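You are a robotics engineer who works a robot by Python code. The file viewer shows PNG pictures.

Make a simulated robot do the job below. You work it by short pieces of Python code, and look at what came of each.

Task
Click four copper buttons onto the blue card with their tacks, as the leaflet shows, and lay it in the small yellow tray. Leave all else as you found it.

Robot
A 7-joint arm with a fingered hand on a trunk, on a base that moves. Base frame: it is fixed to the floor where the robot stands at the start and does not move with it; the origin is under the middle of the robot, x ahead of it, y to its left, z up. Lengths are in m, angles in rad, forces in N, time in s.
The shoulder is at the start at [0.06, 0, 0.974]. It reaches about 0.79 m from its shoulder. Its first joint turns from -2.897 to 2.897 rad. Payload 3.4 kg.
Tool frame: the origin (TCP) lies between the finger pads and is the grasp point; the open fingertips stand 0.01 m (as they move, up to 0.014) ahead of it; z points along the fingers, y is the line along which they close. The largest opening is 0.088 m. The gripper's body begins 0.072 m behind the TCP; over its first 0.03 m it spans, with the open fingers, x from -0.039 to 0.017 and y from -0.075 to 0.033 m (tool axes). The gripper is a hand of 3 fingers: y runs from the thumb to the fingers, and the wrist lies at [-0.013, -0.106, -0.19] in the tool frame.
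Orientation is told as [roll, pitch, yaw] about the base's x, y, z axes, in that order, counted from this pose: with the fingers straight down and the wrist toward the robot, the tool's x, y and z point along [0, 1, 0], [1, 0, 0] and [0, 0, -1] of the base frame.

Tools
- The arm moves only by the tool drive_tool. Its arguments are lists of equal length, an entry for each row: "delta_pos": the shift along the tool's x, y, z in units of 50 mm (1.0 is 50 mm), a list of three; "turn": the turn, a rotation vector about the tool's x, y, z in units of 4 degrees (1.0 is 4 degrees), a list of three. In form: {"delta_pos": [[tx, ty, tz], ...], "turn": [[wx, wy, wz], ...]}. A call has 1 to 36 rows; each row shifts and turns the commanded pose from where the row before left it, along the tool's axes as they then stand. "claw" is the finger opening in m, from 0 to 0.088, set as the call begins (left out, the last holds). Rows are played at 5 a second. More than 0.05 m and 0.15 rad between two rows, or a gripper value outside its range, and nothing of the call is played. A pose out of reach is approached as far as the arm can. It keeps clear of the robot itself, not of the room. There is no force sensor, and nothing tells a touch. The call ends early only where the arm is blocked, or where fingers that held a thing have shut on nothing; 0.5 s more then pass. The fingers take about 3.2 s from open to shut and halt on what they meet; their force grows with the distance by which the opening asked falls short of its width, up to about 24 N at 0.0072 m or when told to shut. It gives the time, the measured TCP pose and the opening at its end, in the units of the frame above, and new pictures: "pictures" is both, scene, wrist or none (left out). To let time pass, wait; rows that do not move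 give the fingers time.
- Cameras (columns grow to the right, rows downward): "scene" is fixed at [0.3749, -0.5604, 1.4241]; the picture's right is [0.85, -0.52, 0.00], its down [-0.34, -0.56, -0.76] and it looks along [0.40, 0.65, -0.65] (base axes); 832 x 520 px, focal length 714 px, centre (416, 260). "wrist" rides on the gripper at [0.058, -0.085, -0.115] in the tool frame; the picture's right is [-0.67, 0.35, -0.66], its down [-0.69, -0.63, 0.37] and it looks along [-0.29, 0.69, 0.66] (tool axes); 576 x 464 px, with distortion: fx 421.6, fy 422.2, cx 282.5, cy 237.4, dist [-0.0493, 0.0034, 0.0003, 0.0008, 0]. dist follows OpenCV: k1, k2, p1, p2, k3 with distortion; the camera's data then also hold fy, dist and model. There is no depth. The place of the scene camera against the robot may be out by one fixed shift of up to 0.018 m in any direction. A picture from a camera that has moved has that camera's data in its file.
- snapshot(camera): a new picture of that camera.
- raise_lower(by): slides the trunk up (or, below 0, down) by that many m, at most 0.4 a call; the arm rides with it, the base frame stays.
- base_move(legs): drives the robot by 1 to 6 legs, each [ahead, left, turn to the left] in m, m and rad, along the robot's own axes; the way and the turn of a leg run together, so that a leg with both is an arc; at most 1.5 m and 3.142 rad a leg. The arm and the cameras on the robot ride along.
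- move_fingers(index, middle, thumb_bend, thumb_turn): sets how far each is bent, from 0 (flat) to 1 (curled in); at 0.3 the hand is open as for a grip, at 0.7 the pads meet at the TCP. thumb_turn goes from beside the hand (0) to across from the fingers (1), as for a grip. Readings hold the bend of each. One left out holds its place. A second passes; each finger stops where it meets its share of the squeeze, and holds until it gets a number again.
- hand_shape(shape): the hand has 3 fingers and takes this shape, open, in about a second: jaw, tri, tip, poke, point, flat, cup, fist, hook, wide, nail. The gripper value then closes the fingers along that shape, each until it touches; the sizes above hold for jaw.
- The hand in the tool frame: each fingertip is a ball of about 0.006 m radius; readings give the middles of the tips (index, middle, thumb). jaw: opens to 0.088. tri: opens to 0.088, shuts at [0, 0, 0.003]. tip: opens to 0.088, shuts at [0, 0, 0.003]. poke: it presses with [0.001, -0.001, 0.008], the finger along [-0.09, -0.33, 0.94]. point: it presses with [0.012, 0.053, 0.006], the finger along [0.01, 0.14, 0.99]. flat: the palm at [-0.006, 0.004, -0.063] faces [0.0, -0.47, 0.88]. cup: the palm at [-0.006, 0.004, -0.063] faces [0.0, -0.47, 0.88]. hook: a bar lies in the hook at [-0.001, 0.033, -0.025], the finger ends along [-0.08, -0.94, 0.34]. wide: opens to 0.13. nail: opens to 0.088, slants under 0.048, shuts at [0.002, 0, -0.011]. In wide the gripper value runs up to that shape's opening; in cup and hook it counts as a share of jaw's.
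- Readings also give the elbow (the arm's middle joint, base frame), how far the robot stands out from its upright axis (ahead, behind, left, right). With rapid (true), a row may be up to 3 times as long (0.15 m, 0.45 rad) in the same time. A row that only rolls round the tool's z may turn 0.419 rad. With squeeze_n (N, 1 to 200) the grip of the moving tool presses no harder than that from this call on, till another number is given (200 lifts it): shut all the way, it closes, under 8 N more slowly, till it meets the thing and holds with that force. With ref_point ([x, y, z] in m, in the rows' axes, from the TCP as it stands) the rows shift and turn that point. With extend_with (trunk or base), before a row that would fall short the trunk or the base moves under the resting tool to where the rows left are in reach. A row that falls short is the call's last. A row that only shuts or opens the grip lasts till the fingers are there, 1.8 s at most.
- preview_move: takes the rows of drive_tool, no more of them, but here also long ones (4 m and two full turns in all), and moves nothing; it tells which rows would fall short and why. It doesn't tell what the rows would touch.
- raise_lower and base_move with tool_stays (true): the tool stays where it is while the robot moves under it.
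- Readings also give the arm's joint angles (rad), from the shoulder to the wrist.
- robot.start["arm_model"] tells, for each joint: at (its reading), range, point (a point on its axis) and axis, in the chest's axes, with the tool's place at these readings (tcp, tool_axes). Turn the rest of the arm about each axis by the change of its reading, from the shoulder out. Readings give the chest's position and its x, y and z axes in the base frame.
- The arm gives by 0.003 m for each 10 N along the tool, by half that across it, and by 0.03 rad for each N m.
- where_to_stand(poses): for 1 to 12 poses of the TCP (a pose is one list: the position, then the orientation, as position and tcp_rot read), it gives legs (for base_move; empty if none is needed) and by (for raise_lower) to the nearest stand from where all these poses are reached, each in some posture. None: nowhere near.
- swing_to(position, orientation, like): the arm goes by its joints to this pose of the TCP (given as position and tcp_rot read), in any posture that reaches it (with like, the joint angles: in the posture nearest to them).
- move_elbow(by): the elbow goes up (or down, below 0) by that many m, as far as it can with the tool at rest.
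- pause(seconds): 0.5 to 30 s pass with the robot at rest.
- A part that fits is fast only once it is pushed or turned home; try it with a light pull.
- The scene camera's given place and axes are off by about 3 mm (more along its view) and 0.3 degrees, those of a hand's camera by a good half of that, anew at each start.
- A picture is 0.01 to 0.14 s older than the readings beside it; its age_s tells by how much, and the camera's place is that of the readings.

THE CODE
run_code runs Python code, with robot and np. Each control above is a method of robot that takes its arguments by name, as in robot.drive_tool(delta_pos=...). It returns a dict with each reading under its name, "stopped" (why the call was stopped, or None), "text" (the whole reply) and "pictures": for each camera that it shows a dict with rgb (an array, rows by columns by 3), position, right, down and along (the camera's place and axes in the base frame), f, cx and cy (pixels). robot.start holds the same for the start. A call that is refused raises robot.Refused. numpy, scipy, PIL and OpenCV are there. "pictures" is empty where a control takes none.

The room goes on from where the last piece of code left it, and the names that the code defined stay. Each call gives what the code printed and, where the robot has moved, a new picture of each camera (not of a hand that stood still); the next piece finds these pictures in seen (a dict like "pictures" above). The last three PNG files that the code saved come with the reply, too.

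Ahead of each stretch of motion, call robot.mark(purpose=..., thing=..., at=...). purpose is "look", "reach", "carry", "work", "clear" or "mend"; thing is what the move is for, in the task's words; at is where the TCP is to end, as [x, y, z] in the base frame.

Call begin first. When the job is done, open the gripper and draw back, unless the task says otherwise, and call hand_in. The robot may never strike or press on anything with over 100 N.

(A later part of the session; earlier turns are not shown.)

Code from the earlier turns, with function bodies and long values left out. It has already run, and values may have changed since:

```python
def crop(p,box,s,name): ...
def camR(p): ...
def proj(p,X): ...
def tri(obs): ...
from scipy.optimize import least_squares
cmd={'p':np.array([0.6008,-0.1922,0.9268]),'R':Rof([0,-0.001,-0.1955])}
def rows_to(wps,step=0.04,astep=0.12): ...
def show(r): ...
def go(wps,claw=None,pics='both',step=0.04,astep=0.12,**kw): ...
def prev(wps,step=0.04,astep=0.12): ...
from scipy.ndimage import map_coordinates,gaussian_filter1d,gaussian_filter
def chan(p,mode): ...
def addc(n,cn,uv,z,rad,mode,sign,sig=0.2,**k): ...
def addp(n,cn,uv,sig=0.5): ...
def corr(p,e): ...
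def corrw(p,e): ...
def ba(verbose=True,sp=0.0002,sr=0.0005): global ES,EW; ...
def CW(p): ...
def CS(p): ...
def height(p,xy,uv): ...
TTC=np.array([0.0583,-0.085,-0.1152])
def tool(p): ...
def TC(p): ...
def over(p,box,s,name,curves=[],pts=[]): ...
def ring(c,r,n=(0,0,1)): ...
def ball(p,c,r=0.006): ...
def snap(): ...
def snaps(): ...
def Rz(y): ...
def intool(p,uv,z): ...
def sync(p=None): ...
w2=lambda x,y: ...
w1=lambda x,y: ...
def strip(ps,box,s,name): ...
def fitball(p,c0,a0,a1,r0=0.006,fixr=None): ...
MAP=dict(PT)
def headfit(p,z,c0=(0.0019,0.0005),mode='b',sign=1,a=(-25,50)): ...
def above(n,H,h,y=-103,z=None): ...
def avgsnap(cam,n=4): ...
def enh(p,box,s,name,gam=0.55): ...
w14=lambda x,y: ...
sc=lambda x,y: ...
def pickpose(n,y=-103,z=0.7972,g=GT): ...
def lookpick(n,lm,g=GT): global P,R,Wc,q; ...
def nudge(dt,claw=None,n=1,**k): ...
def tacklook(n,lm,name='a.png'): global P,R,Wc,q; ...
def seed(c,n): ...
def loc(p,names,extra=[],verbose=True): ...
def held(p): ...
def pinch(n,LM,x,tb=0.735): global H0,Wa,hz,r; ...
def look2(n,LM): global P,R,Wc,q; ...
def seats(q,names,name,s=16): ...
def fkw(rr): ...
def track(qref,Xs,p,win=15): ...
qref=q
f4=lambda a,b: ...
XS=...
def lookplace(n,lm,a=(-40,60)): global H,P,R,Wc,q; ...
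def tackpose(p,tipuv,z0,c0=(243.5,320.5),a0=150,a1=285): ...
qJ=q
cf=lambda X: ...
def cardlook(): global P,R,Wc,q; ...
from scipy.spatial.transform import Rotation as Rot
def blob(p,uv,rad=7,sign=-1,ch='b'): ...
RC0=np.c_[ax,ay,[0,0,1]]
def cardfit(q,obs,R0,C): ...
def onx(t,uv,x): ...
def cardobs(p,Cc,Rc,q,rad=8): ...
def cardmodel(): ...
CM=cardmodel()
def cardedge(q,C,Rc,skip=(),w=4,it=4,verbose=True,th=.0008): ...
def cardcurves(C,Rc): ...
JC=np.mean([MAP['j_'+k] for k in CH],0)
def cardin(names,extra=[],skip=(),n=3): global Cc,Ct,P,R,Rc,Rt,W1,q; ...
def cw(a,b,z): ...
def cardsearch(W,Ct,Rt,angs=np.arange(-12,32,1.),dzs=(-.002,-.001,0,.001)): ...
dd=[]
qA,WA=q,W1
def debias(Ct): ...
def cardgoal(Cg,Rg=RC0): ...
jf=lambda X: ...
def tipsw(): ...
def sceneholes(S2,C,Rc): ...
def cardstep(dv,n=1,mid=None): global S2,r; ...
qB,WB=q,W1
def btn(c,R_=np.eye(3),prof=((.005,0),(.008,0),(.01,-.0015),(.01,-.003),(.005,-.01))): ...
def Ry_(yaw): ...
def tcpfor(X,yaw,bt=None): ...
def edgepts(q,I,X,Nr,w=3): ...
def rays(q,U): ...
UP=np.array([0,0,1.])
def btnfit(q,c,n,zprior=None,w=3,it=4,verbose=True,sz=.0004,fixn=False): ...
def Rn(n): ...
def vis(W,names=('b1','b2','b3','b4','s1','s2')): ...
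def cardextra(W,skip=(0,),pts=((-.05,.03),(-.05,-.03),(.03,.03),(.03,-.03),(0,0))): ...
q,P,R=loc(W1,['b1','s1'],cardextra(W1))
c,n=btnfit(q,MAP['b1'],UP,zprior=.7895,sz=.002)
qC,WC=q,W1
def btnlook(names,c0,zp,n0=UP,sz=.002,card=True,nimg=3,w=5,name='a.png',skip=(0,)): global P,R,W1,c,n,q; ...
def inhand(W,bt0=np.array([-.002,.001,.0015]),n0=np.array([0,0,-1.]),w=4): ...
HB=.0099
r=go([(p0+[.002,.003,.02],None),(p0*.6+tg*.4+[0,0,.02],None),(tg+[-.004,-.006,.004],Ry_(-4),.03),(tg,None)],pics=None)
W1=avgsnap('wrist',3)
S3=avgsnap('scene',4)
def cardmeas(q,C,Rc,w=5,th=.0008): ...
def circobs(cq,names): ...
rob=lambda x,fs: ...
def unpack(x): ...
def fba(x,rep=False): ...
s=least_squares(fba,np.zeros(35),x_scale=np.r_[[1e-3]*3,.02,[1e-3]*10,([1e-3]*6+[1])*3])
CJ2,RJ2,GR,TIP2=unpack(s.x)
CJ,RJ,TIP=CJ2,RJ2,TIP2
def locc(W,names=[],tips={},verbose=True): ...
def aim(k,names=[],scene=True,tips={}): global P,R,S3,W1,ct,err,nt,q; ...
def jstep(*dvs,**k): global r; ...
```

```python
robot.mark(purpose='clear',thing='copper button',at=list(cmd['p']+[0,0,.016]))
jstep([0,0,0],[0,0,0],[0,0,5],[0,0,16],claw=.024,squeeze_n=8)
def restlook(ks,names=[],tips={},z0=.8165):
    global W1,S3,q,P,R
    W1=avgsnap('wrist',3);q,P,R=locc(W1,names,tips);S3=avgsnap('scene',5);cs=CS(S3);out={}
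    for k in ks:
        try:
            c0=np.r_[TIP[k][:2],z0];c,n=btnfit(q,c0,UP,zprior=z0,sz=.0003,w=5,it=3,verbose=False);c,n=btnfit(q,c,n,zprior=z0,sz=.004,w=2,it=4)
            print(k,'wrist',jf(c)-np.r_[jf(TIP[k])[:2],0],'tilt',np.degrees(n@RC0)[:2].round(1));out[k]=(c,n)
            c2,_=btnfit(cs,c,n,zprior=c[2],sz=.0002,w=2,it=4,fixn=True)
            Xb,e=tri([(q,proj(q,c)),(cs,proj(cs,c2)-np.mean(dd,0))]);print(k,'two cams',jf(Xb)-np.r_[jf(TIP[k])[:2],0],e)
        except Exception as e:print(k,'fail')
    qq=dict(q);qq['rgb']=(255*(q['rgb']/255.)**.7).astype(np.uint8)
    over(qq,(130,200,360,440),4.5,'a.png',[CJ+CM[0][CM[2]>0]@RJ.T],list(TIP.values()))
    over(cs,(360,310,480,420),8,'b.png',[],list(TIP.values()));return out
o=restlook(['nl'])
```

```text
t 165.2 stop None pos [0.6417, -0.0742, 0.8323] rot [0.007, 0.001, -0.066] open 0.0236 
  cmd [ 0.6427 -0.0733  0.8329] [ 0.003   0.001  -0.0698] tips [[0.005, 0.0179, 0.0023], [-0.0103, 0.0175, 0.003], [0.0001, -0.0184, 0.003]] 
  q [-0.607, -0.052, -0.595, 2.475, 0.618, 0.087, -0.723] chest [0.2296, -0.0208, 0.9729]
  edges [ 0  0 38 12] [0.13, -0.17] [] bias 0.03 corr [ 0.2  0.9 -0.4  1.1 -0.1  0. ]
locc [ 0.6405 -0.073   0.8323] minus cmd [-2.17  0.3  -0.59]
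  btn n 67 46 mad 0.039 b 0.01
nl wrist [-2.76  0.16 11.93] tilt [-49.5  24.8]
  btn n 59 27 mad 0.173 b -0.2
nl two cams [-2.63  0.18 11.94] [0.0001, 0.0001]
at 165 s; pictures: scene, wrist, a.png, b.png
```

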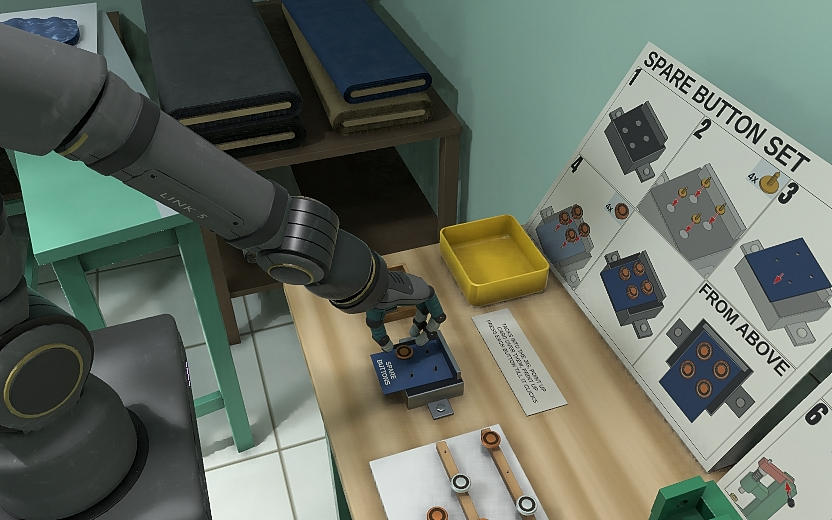

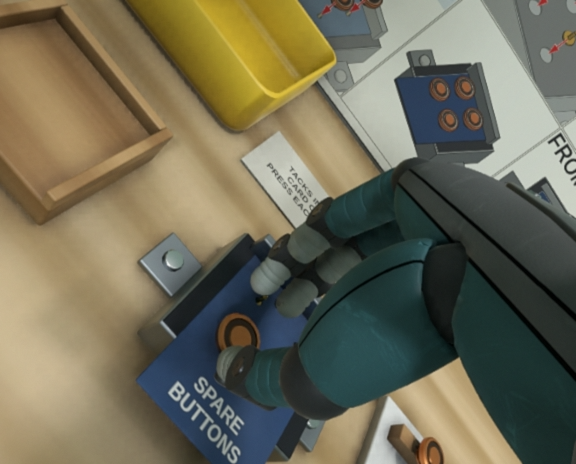

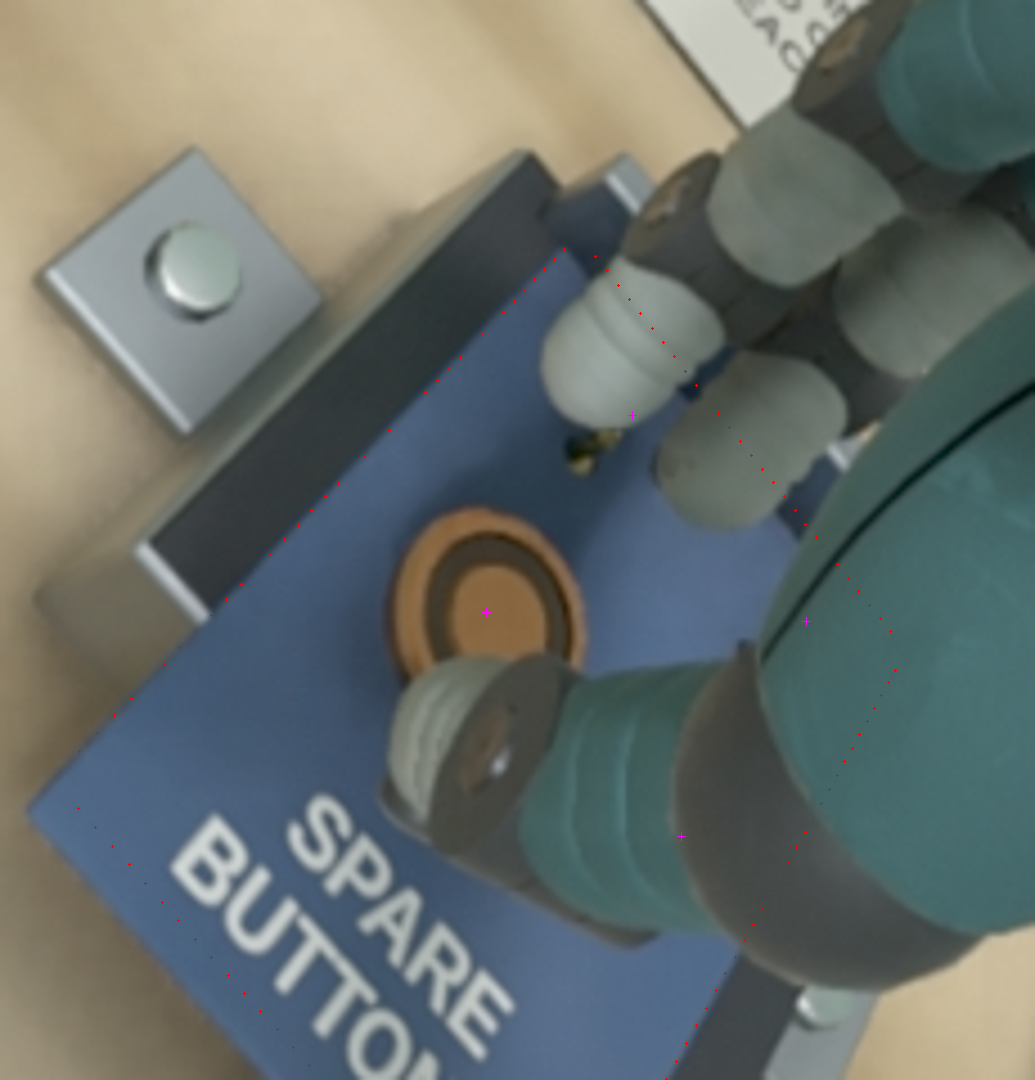

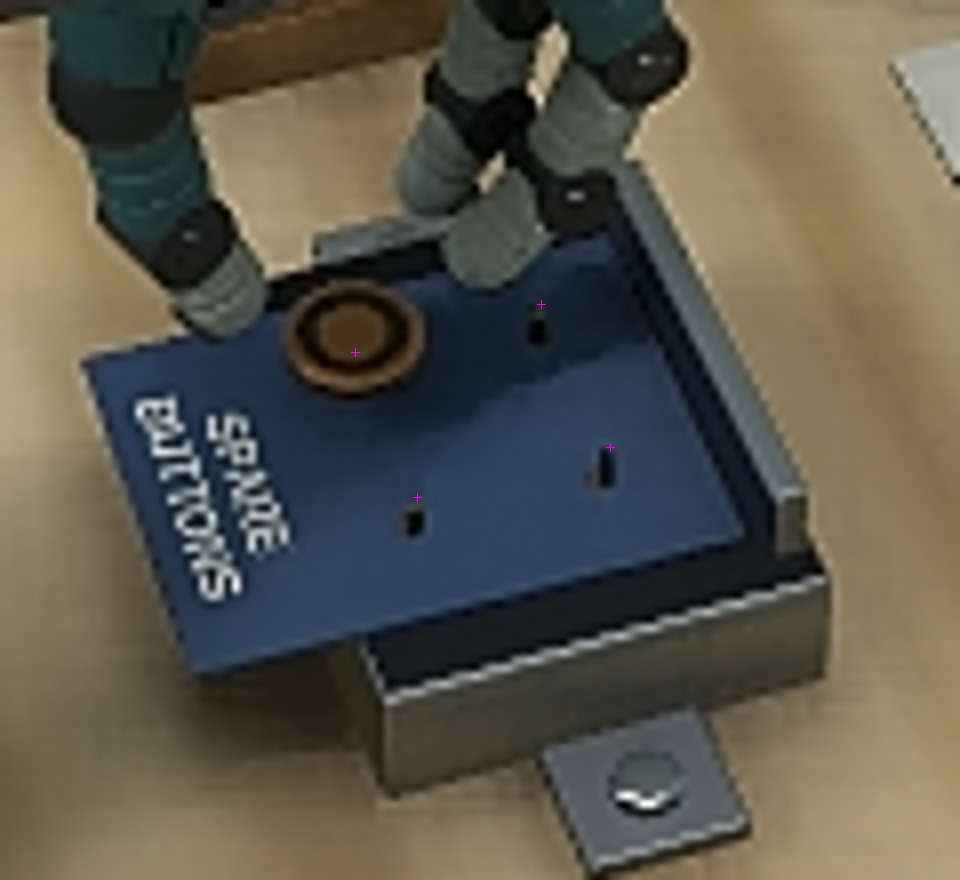

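```python
print(np.array([jf(x) for x in XS]))
WD=W1
for nm,qq,box in (('a.png',qB,(0,110,260,464)),('b.png',qC,(40,0,310,245))):
    q2=dict(qq);q2['rgb']=(255*(qq['rgb']/255.)**.7).astype(np.uint8);over(q2,box,3.5,nm,[],XS)
q2=dict(qref);q2['rgb']=(255*(qref['rgb']/255.)**.7).astype(np.uint8);over(q2,(0,0,576,464),2,'c.png',[],XS)
```

```text
[[ 36.57  38.8   -0.7 ]
 [-26.66  39.61  -0.7 ]
 [ 34.47  32.21   9.4 ]
 [ 17.88  62.42 -18.3 ]
 [ -5.14  41.43 -18.3 ]]
at 165 s; pictures: a.png, b.png, c.png
```

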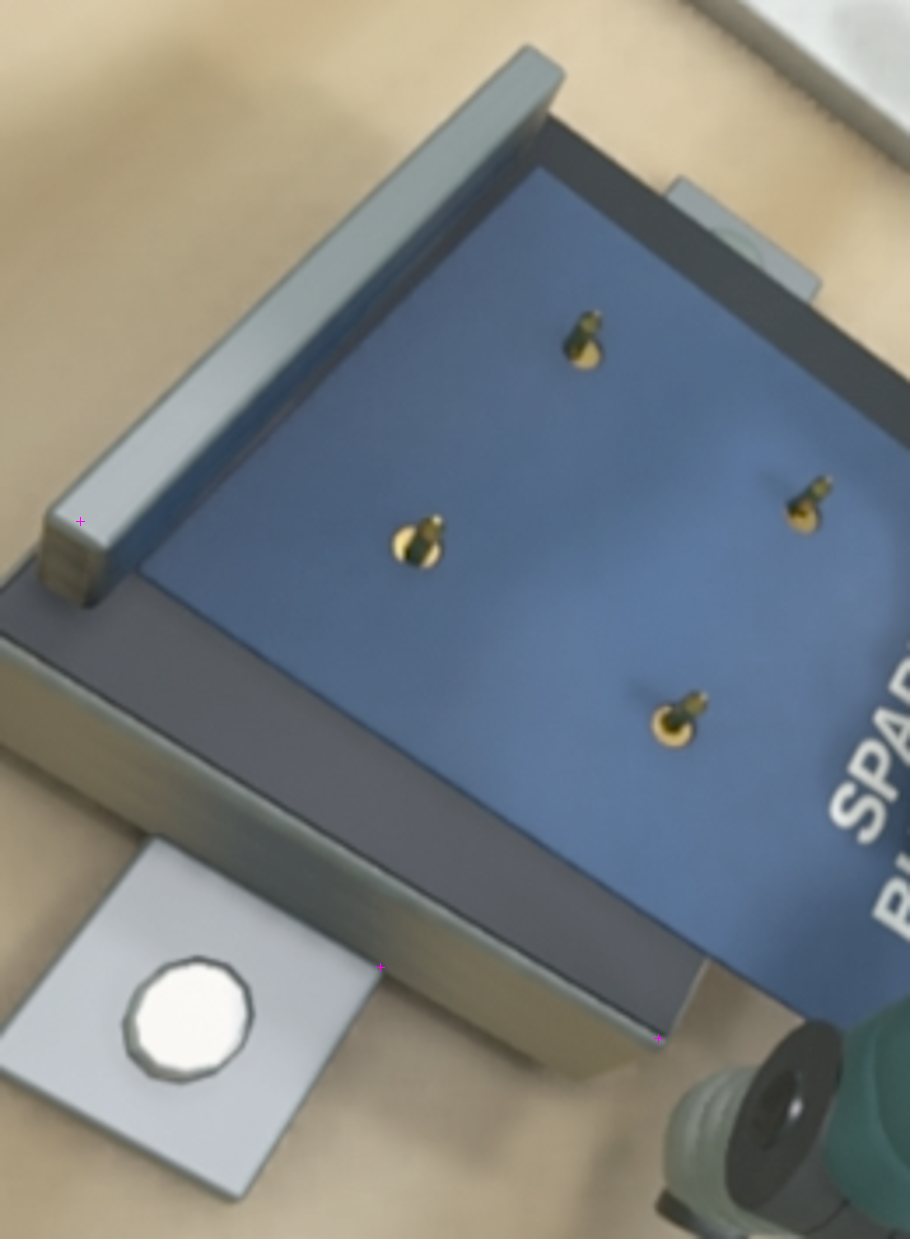

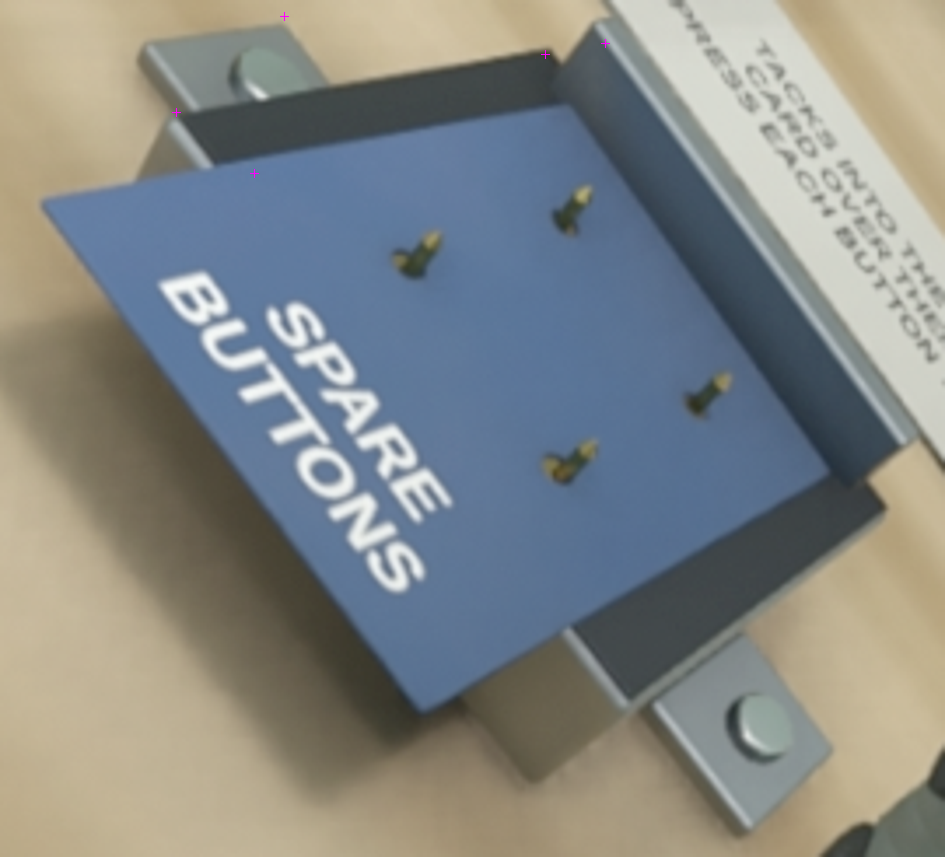

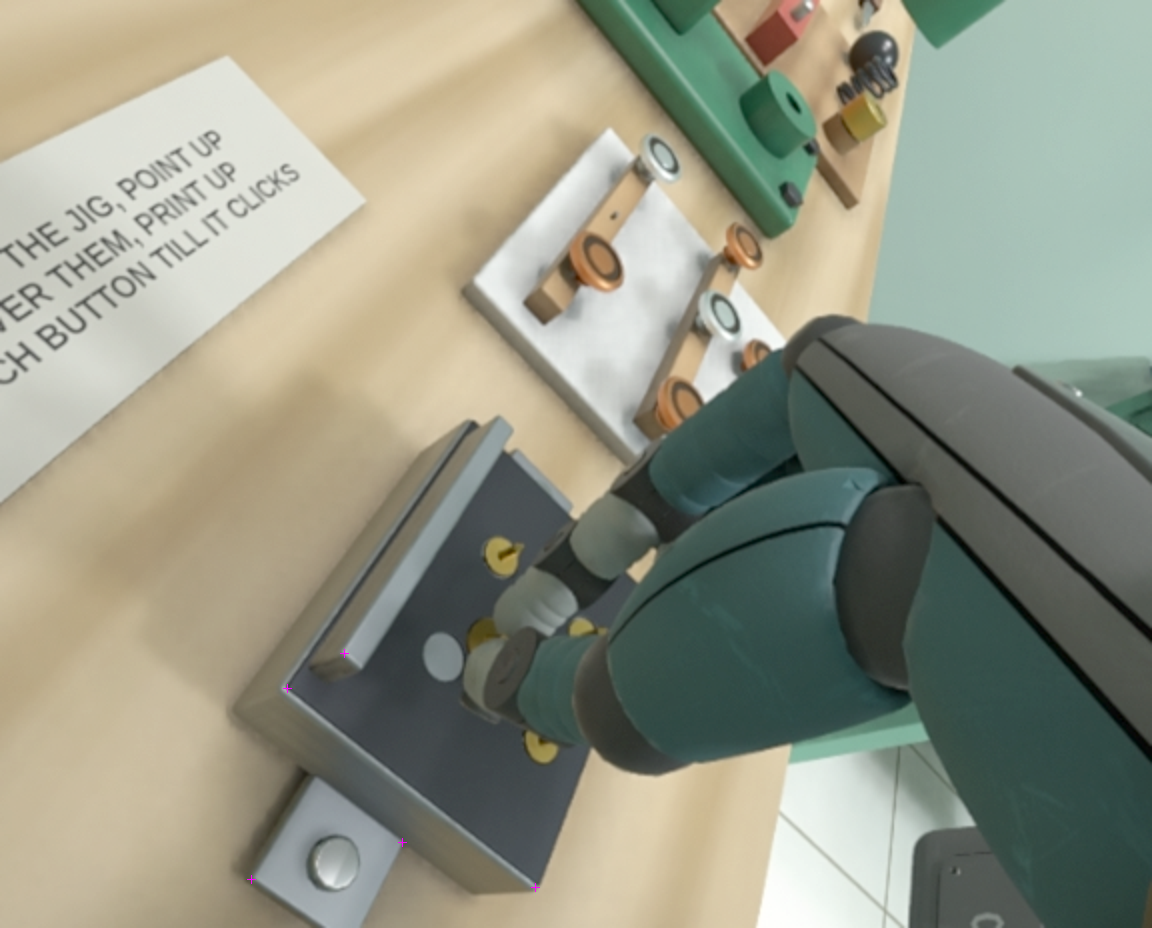

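```python
PAD=np.array([.037,.0265,.0395,.0395,-.0006])  # far, near, left, right, z
def padmodel(PAD):
    pts=[];nr=[];kd=[]
    for s_ in np.arange(-.037,.0371,.002):
        pts.append([PAD[0],s_,PAD[4]]);nr.append([1,0,0]);kd.append(0)
    for s_ in np.r_[np.arange(-.038,-.0315,.001),np.arange(.033,.0381,.001)]:
        pts.append([-PAD[1],s_,PAD[4]]);nr.append([-1,0,0]);kd.append(1)
    for s_ in np.arange(-.024,.0351,.002):
        pts.append([s_,PAD[2],PAD[4]]);nr.append([0,1,0]);kd.append(2)
        pts.append([s_,-PAD[3],PAD[4]]);nr.append([0,-1,0]);kd.append(3)
    return np.array(pts),np.array(nr,float),np.array(kd)
def padmeas(q,w=4):
    a=q['rgb'].astype(float);I=a[...,:2].mean(2);pp,nr,kd=padmodel(PAD)
    U=proj(q,JC+pp@RC0.T);tg=np.cross(nr,[0,0,1]);T=proj(q,JC+(pp+1e-4*tg)@RC0.T)-U;T/=np.linalg.norm(T,axis=1)[:,None]
    N=np.c_[-T[:,1],T[:,0]];O=proj(q,JC+(pp+1e-4*nr)@RC0.T)-U;N*=np.sign((N*O).sum(1))[:,None]
    ss=np.arange(-w-3,w+3.01,.1);keep=[];E=[]
    for j in range(len(U)):
        L=U[j]+ss[:,None]*N[j]
        if L.min()<0 or L[:,0].max()>I.shape[1]-1 or L[:,1].max()>I.shape[0]-1:continue
        v=map_coordinates(I,[L[:,1],L[:,0]],order=1);g=gaussian_filter1d(v,6,order=1,mode='nearest')*10;g[:30]=0;g[-30:]=0;k=g.argmax()
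        col=a[int(round(L[max(k-28,0),1])),int(round(L[max(k-28,0),0]))]
        if 30<k<len(ss)-31 and g[k]>7 and col.max()<75 and abs(col[1]-col[0])<11 and abs(col[2]-col[0])<18:keep.append(j);E.append(L[k])
    keep=np.array(keep,int);return keep,N[keep],np.array(E).reshape(-1,2),kd[keep]
qB2=corrw(qB,s.x[14:20]);qC2=corrw(qC,s.x[21:27])
VV=[qB2,qC2,qref,qJ,qA];MM=[padmeas(v) for v in VV]
def fp(x,rep=False):
    pp,_,_=padmodel(x);out=[[(x[4]+.0006)/.001]]
    for v,(kp,N,E,kd) in zip(VV,MM):
        re=((proj(v,JC+pp[kp]@RC0.T)-E)*N).sum(1);out.append(rob(re,.5))
        if rep:print(np.bincount(kd,minlength=4),[float(np.median(re[kd==k]).round(2)) for k in range(4) if (kd==k).any()])
    return np.concatenate(out)
sp=least_squares(fp,PAD,x_scale=1e-3);fp(sp.x,True);PAD=sp.x;print(PAD)
def locc(W,names=[],tips={},verbose=True,upd=False):
    global CJ,RJ
    c0=CW(W);o=circobs(c0,names)+[(TIP[k],np.array(u)) for k,u in tips.items()];x=np.zeros(10)
    cp=lambda e:(CJ+RC0@np.r_[e[7:9],0],RJ@Rot.from_rotvec([0,0,e[9]]).as_matrix())
    XP=JC+padmodel(PAD)[0]@RC0.T
    for w in (10,4,2.5):
        qq=corrw(c0,x[:6]);pp,nr,N,E,kd=cardmeas(qq,*cp(x),w=w);kp,N2,E2,kd2=padmeas(qq,w=min(w,7))
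        def f(e,rep=False):
            qq=corrw(c0,e[:6]);C,Rc=cp(e)
            re=((proj(qq,C+(pp+GR*nr)@Rc.T).reshape(-1,2)-E)*N).sum(1)+e[6] if len(E) else np.zeros(0)
            rp=((proj(qq,XP[kp]).reshape(-1,2)-E2)*N2).sum(1) if len(kp) else np.zeros(0)
            ro=np.array([proj(qq,X)-u for X,u in o]).ravel();fs=.4 if w<3 else 1.5
            if rep:print('  card',np.bincount(kd,minlength=5)[1:],[float(np.median(re[kd==k]).round(2)) for k in range(1,5) if (kd==k).any()],'pad',np.bincount(kd2,minlength=4),[float(np.median(rp[kd2==k]).round(2)) for k in range(4) if (kd2==k).any()],ro.round(2),'\n  corr',(e[:6]*1e3).round(1),'card shift',(e[7:9]*1e3).round(2),np.degrees(e[9]).round(2))
            return np.r_[rob(re,fs)/1.2,rob(rp,fs)/1.2,rob(ro,.5)/.25,e[:3]/.0008,e[3:6]/.002,e[6]/.3,e[7:9]/.0003,e[9]/.008]
        x=least_squares(f,x,x_scale=[1e-3]*6+[1,1e-3,1e-3,.01]).x
    if verbose:f(x,True)
    if upd:CJ,RJ=cp(x)
    q=corrw(c0,x[:6]);t=TC(W);R=camR(q)@camR(t).T;P=q['position']-R@t['position']
    if verbose:print('locc',P,'minus cmd',((P-cmd['p'])*1e3).round(2))
    return q,P,R
o=restlook(['nl'],['b4'],z0=.8155)
```

```text
[ 1 12 29 29] [-2.16, 0.19, -1.55, 0.05]
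[ 3 13 30 30] [-0.64, -0.33, 0.04, -0.01]
[23  6 30 17] [0.28, -0.63, 0.0, -0.24]
[25 13 30 27] [-0.25, 0.04, 0.12, 0.05]
[ 6 12 30 28] [-0.43, 0.22, 0.16, -0.0]
[ 0.0372  0.0273  0.039   0.0394 -0.0006]
  card [ 0 19 38 12] [-0.0, -0.0, -0.3] pad [ 3 13 30  9] [-0.08, -0.32, 0.03, -0.17] [] 
  corr [ 1.9  0.5 -0.1  0.5 -1.6  1.5] card shift [-0.1  -0.07] 0.34
locc [ 0.6425 -0.0734  0.8328] minus cmd [-0.2  -0.14 -0.1 ]
  btn n 65 55 mad 0.024 b 0.03
nl wrist [-1.01  0.29 13.12] tilt [0.2 0. ]
  btn n 90 74 mad 0.087 b 0.07
nl two cams [-0.26 -0.18 11.86] [0.0001, 0.0001]
at 165 s; pictures: a.png, b.png
```

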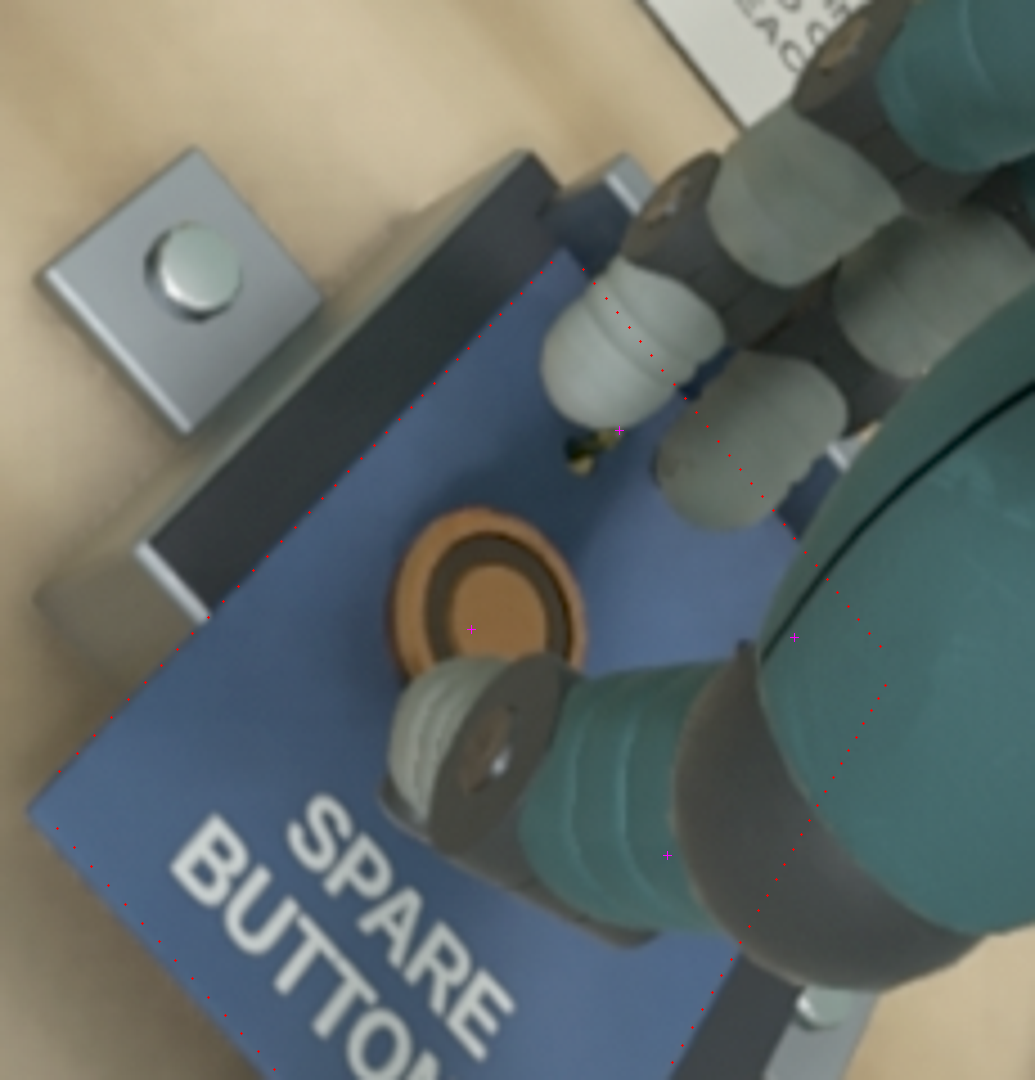

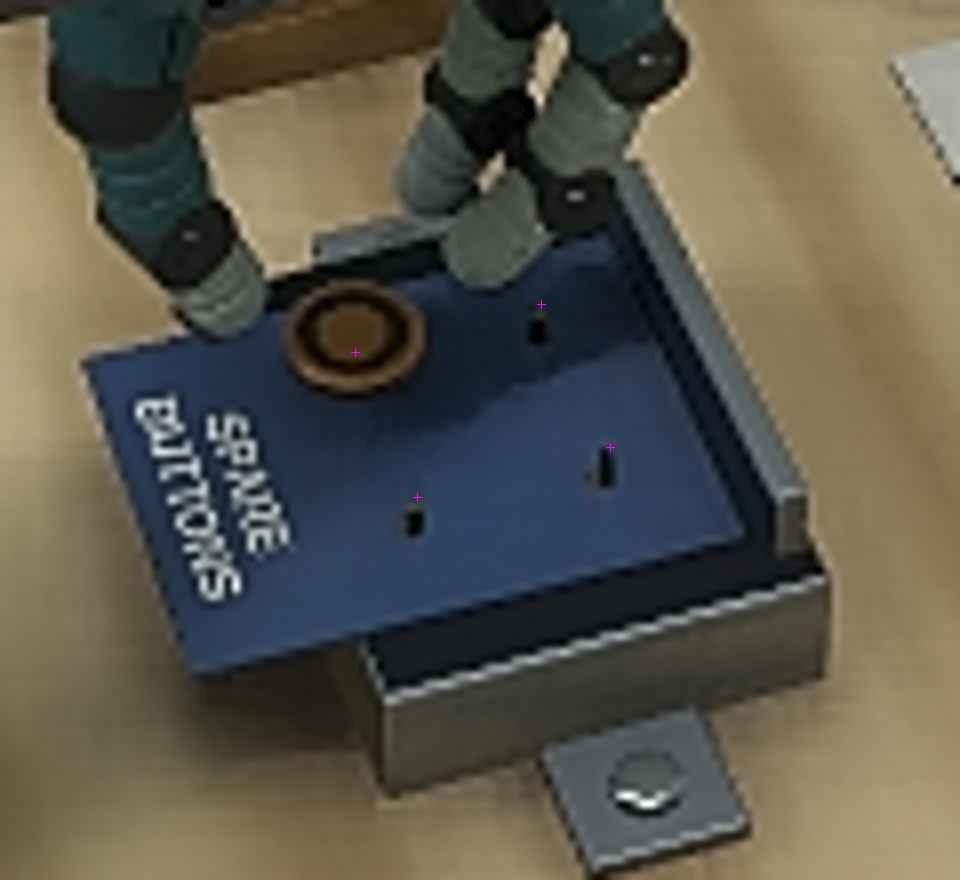

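```python
locc(W1,['b4'],upd=True,verbose=False)
MAP['b_nl']=np.r_[(TIP['nl']+RC0@np.array([-.2,-.15,0])*1e-3)[:2],JC[2]+.0119]
BT=np.array([-.0022,.0013,.0019])
OFF=np.array([-.0008,-.0006,.0005])
tg=tcpfor(MAP['b2'],-102)
w=[(cmd['p']+[0,-.015,.012],Ry_(-14)),(tg+[0,.012,.035],Ry_(-92)),(tg+[0,0,.02],Ry_(-102)),(tg+[0,0,.012],None)]
prev(w,astep=.14)
```

```text
15 every row is in reach
fingertips at the last pose, as now bent (base frame): [[0.665, -0.238, 0.818], [0.65, -0.234, 0.818], [0.668, -0.201, 0.818]]
at 165 s; pictures: scene, wrist
```

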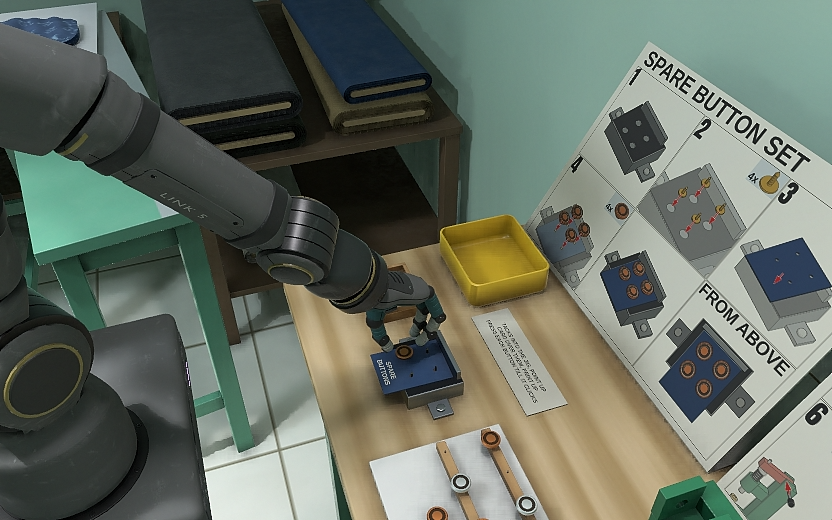

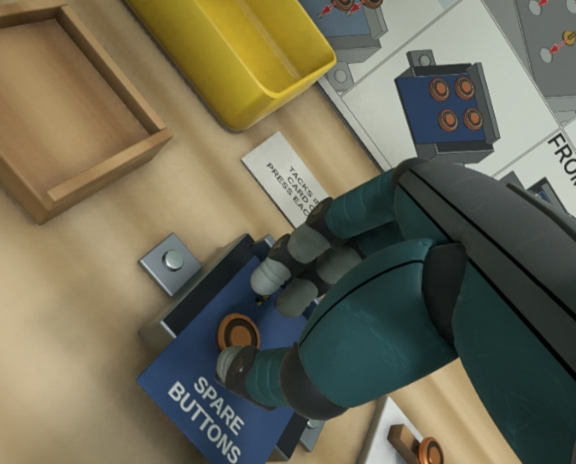

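```python
robot.mark(purpose='reach',thing='copper button',at=list(tg))
r=go(w,astep=.14,pics=None)
btnlook(['b2','s2'],MAP['b2'],.8077,card=False)
print('map tool',R.T@(MAP['b2']-P))
```

```text
t 168.7 stop None pos [0.6635, -0.2188, 0.8215] rot [-0.004, 0.0, -1.78] open 0.0236 
  cmd [ 0.665  -0.2174  0.8211] [ 0.003   0.001  -1.7802] tips [[0.005, 0.0179, 0.0023], [-0.0103, 0.0175, 0.003], [0.0001, -0.0184, 0.003]] 
  q [0.204, 0.447, 0.229, 1.874, -0.887, 1.061, 2.133] chest [0.2299, -0.021, 0.9729]
loc [ 0.6645 -0.2178  0.8211] [-0.0024  0.0004 -1.7806] res [0.09 0.12] minus cmd [-0.43 -0.31  0.07]
  btn n 90 59 mad 0.029 b 0.02
moved [0.14 0.07 0.19] tilt [0.6 0.1] tool [-2.34  1.57 13.29] [ 0.5 -0.2]
map tool [-0.0025  0.0017  0.0135]
at 169 s; pictures: scene, wrist, a.png
```

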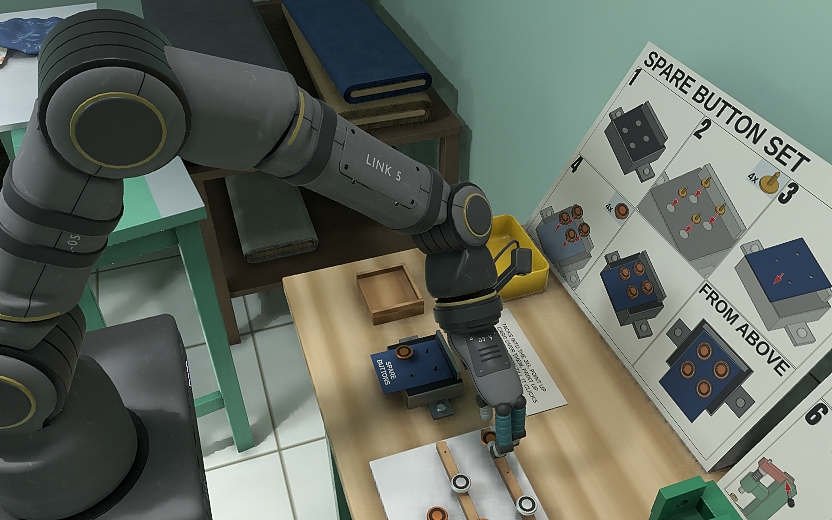

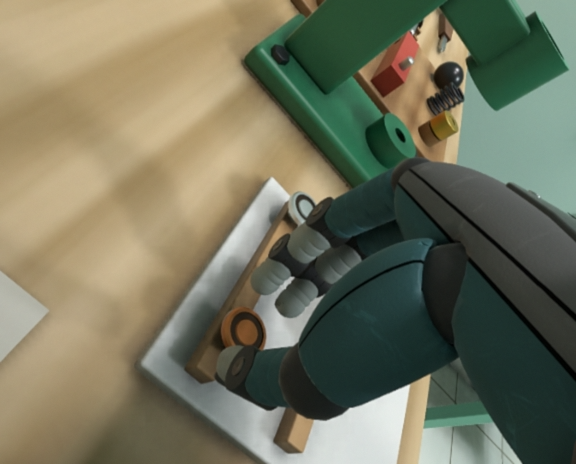

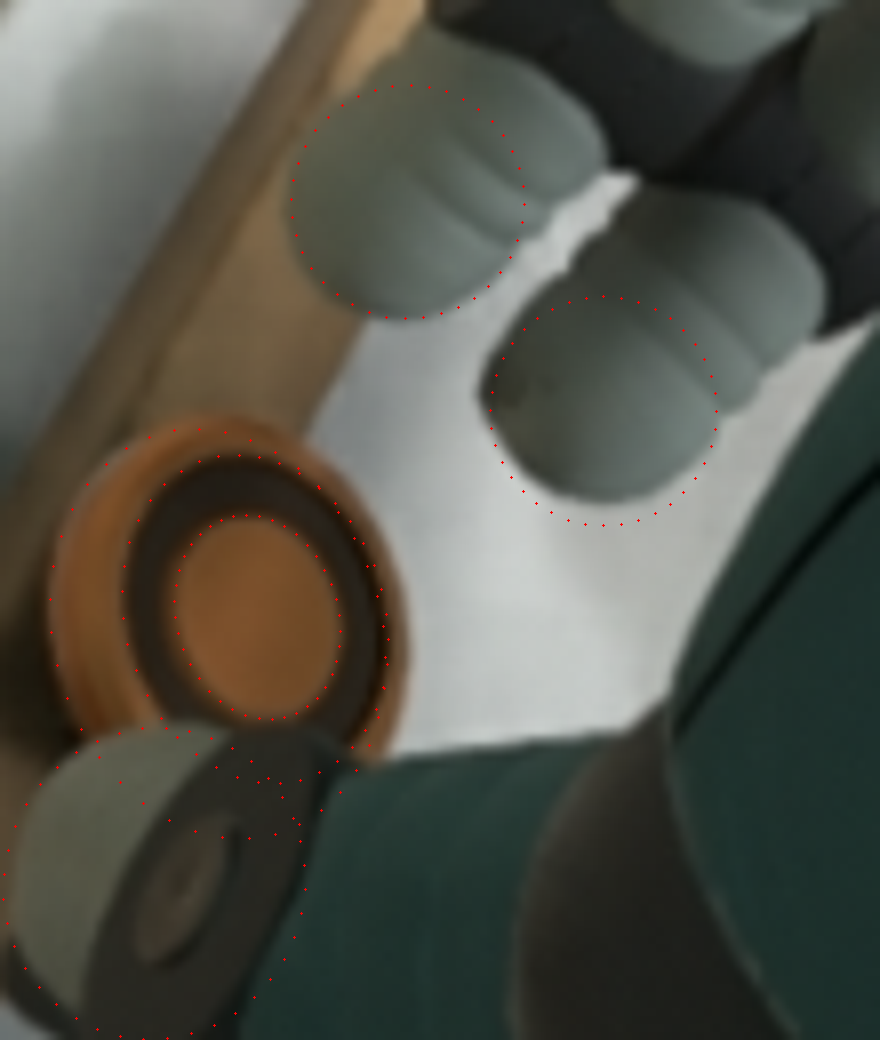

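```python
def descend(nm,names):
    global r
    bt=R.T@((c+MAP[nm])/2-P);dv=bt-BT;p0=cmd['p'].copy();Rc_=cmd['R']
    r=go([(p0+Rc_@np.r_[dv[:2],dv[2]*.5],None),(p0+Rc_@dv,None)],pics=None)
    btnlook(names,MAP[nm],MAP[nm][2],card=False);print('map tool',(R.T@(MAP[nm]-P)*1e3).round(2))
descend('b2',['b2'])
```

```text
t 169.4 stop None pos [0.6648, -0.2194, 0.8091] rot [-0.004, 0.0, -1.778] open 0.0236 
  cmd [ 0.6647 -0.2177  0.8096] [ 0.003   0.001  -1.7802] tips [[0.005, 0.0179, 0.0023], [-0.0103, 0.0175, 0.003], [0.0001, -0.0184, 0.003]] 
  q [0.199, 0.473, 0.22, 1.878, -0.904, 1.042, 2.155] chest [0.23, -0.021, 0.9729]
loc [ 0.6642 -0.2188  0.8098] [-0.0035  0.0028 -1.7795] res [0.06] minus cmd [-0.57 -1.05  0.19]
  btn n 90 61 mad 0.029 b 0.03
moved [-0.11 -0.14 -0.14] tilt [ 0.3 -0.4] tool [-2.42  0.76  2.26] [0.2 0.1]
map tool [-2.34  0.6   2.11]
at 169 s; pictures: scene, wrist, a.png
```

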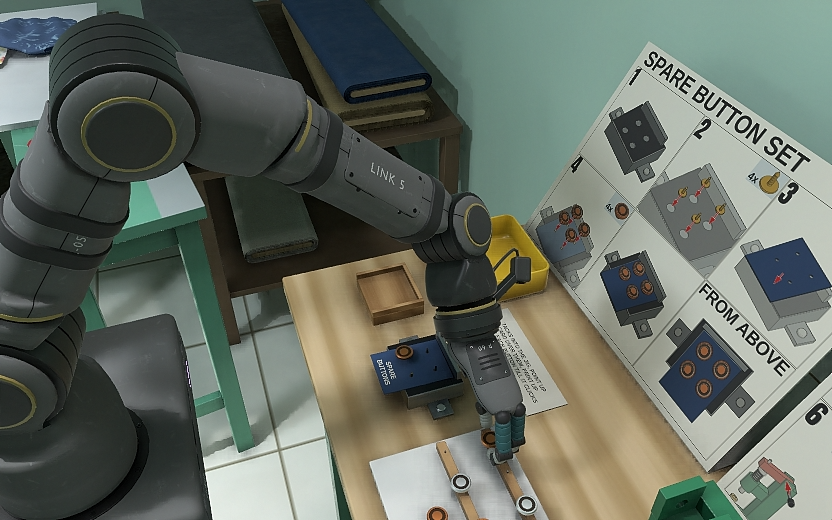

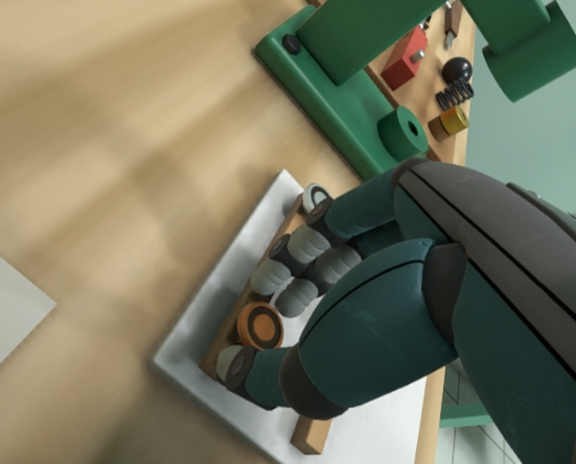

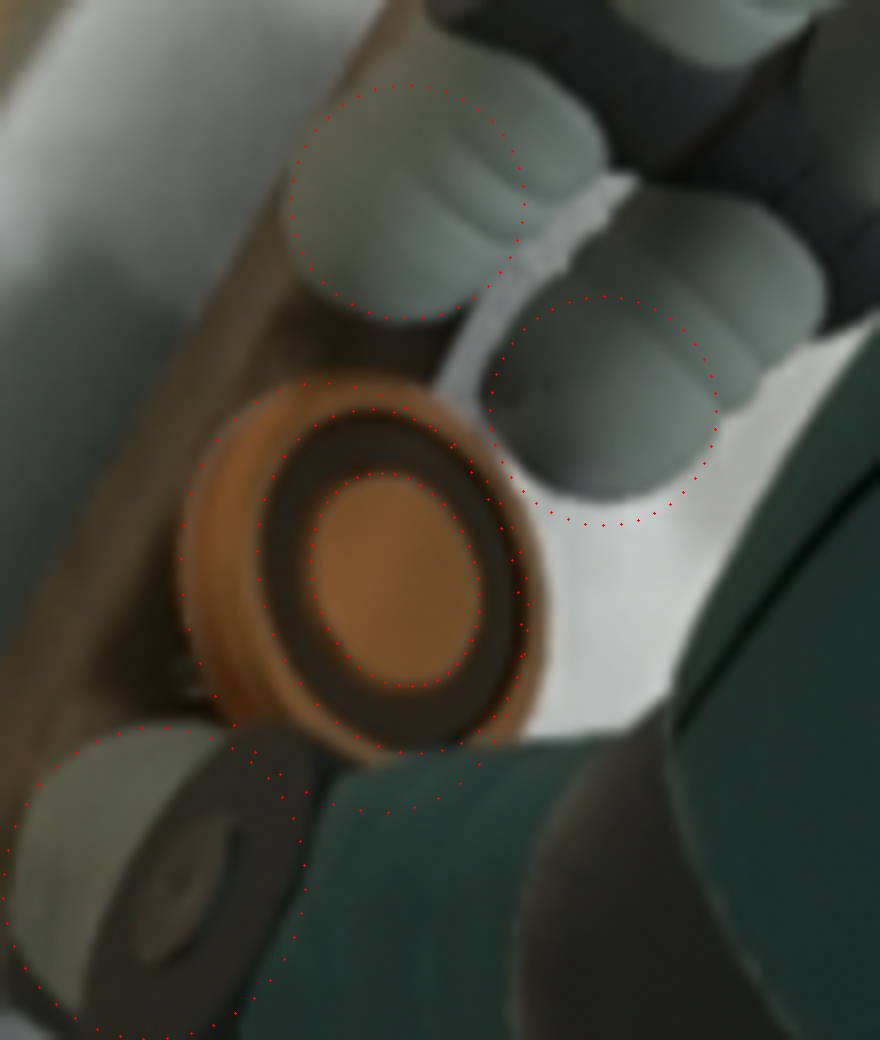

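```python
r=nudge([0,-.0005,.0002],claw=.015,n=6,squeeze_n=1.5)
W1=avgsnap('wrist',2);ct,nt=inhand(W1,np.array([-.0025,.0013,.0019]))
crop(W1,(215,255,325,385),6,'a.png')
```

```text
t 171.6 stop None pos [0.6632, -0.2183, 0.8086] rot [-0.004, 0.0, -1.778] open 0.0159 
  cmd [ 0.6648 -0.2172  0.8094] [ 0.003   0.001  -1.7802] tips [[0.0046, 0.0145, 0.0032], [-0.0101, 0.0132, 0.0024], [0.0001, -0.014, 0.0026]] 
  q [0.197, 0.473, 0.22, 1.88, -0.904, 1.04, 2.161] chest [0.2299, -0.021, 0.9729]
  btn n 67 52 mad 0.024 b 0.02
in hand [-1.86  1.24  1.88] tilt [1.8 1.3] free z 1.18
at 172 s; pictures: scene, wrist, a.png
```

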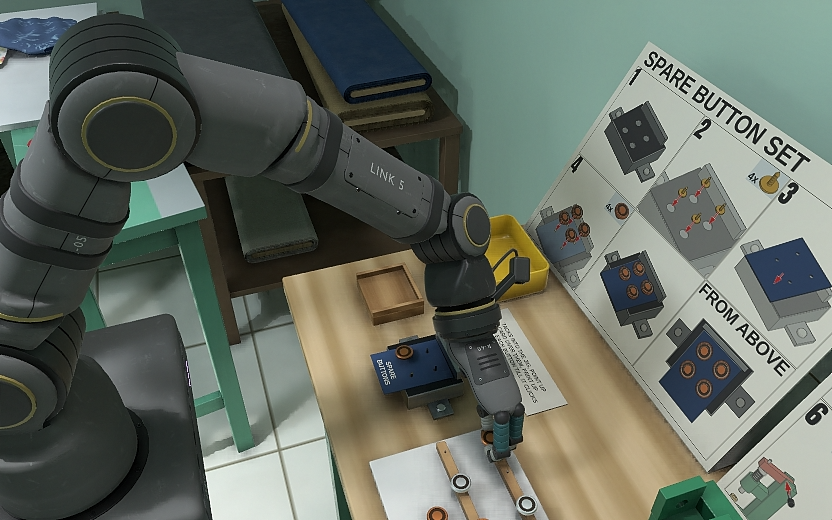

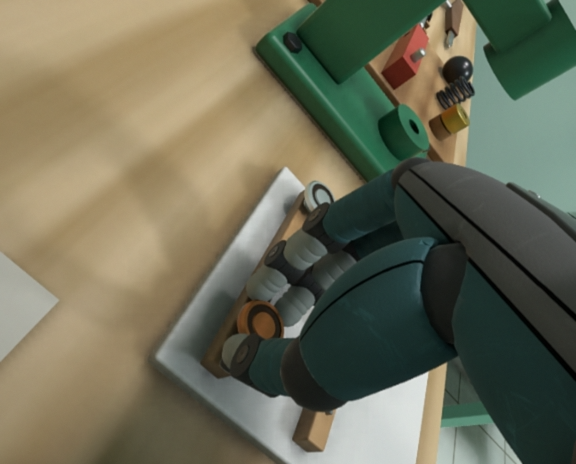

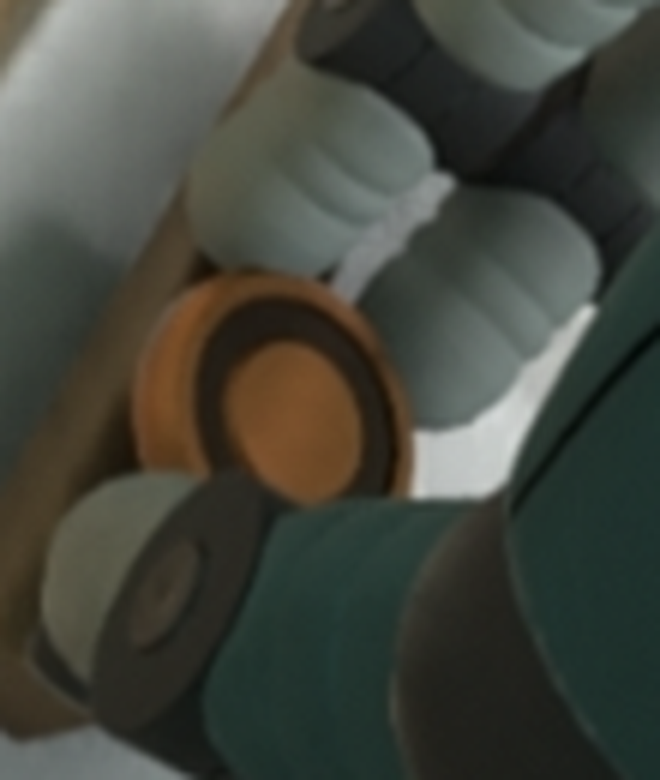

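```python
ct=TTC+(ct-TTC)*(.0021-TTC[2])/(ct[2]-TTC[2])
OFF=np.array([-.0005,-.0003,0.0003])
tg=tcpfor(TIP['fl']+[0,0,HB+.004],-104,ct)
robot.mark(purpose='carry',thing='copper button',at=list(tg-[0,0,.008]))
p0=cmd['p'].copy();hz=tg[2]+.006
m1=p0*.75+tg*.25;m1[2]=hz-.003;m2=p0*.08+tg*.92;m2[2]=hz
r=go([(p0+[0,0,.005],None),(p0+[0,.003,.014],None),(m1,None),(m2,Ry_(-104),.035),(tg+[0,0,.002],None),(tg,None)],pics=None)
aim('fl',['s2','b4'],scene=False)
```

```text
t 173.6 stop None pos [0.6723, -0.0821, 0.8269] rot [-0.005, -0.003, -1.814] open 0.0162 
  cmd [ 0.6732 -0.0811  0.8266] [ 0.003   0.001  -1.8151] tips [[0.0046, 0.0145, 0.0032], [-0.0101, 0.0132, 0.0024], [0.0001, -0.014, 0.0026]] 
  q [-0.024, 0.478, 0.37, 1.831, -0.78, 1.297, 2.389] chest [0.23, -0.0208, 0.973]
  btn n 66 55 mad 0.037 b 0.08
in hand [-1.9   1.34  2.06] tilt [2.1 1.2] free z -0.05
  card [ 0 10 37  5] [0.18, 0.03, -0.56] pad [28  2 30 14] [0.02, -0.58, 0.01, -0.24] [-0.02 -0.03 -0.03 -0.03] 
  corr [ 0.9  0.9 -0.7  1.6 -0.9  1.4] card shift [ 0.14 -0.19] 0.15
locc [ 0.6729 -0.0804  0.8276] minus cmd [-0.24  0.7   1.07]
bottom - tip (jig axes) [-0.27  1.31  4.83] tilt [ 2.2 -1.2]
at 174 s; pictures: scene, wrist, a.png, b.png
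```

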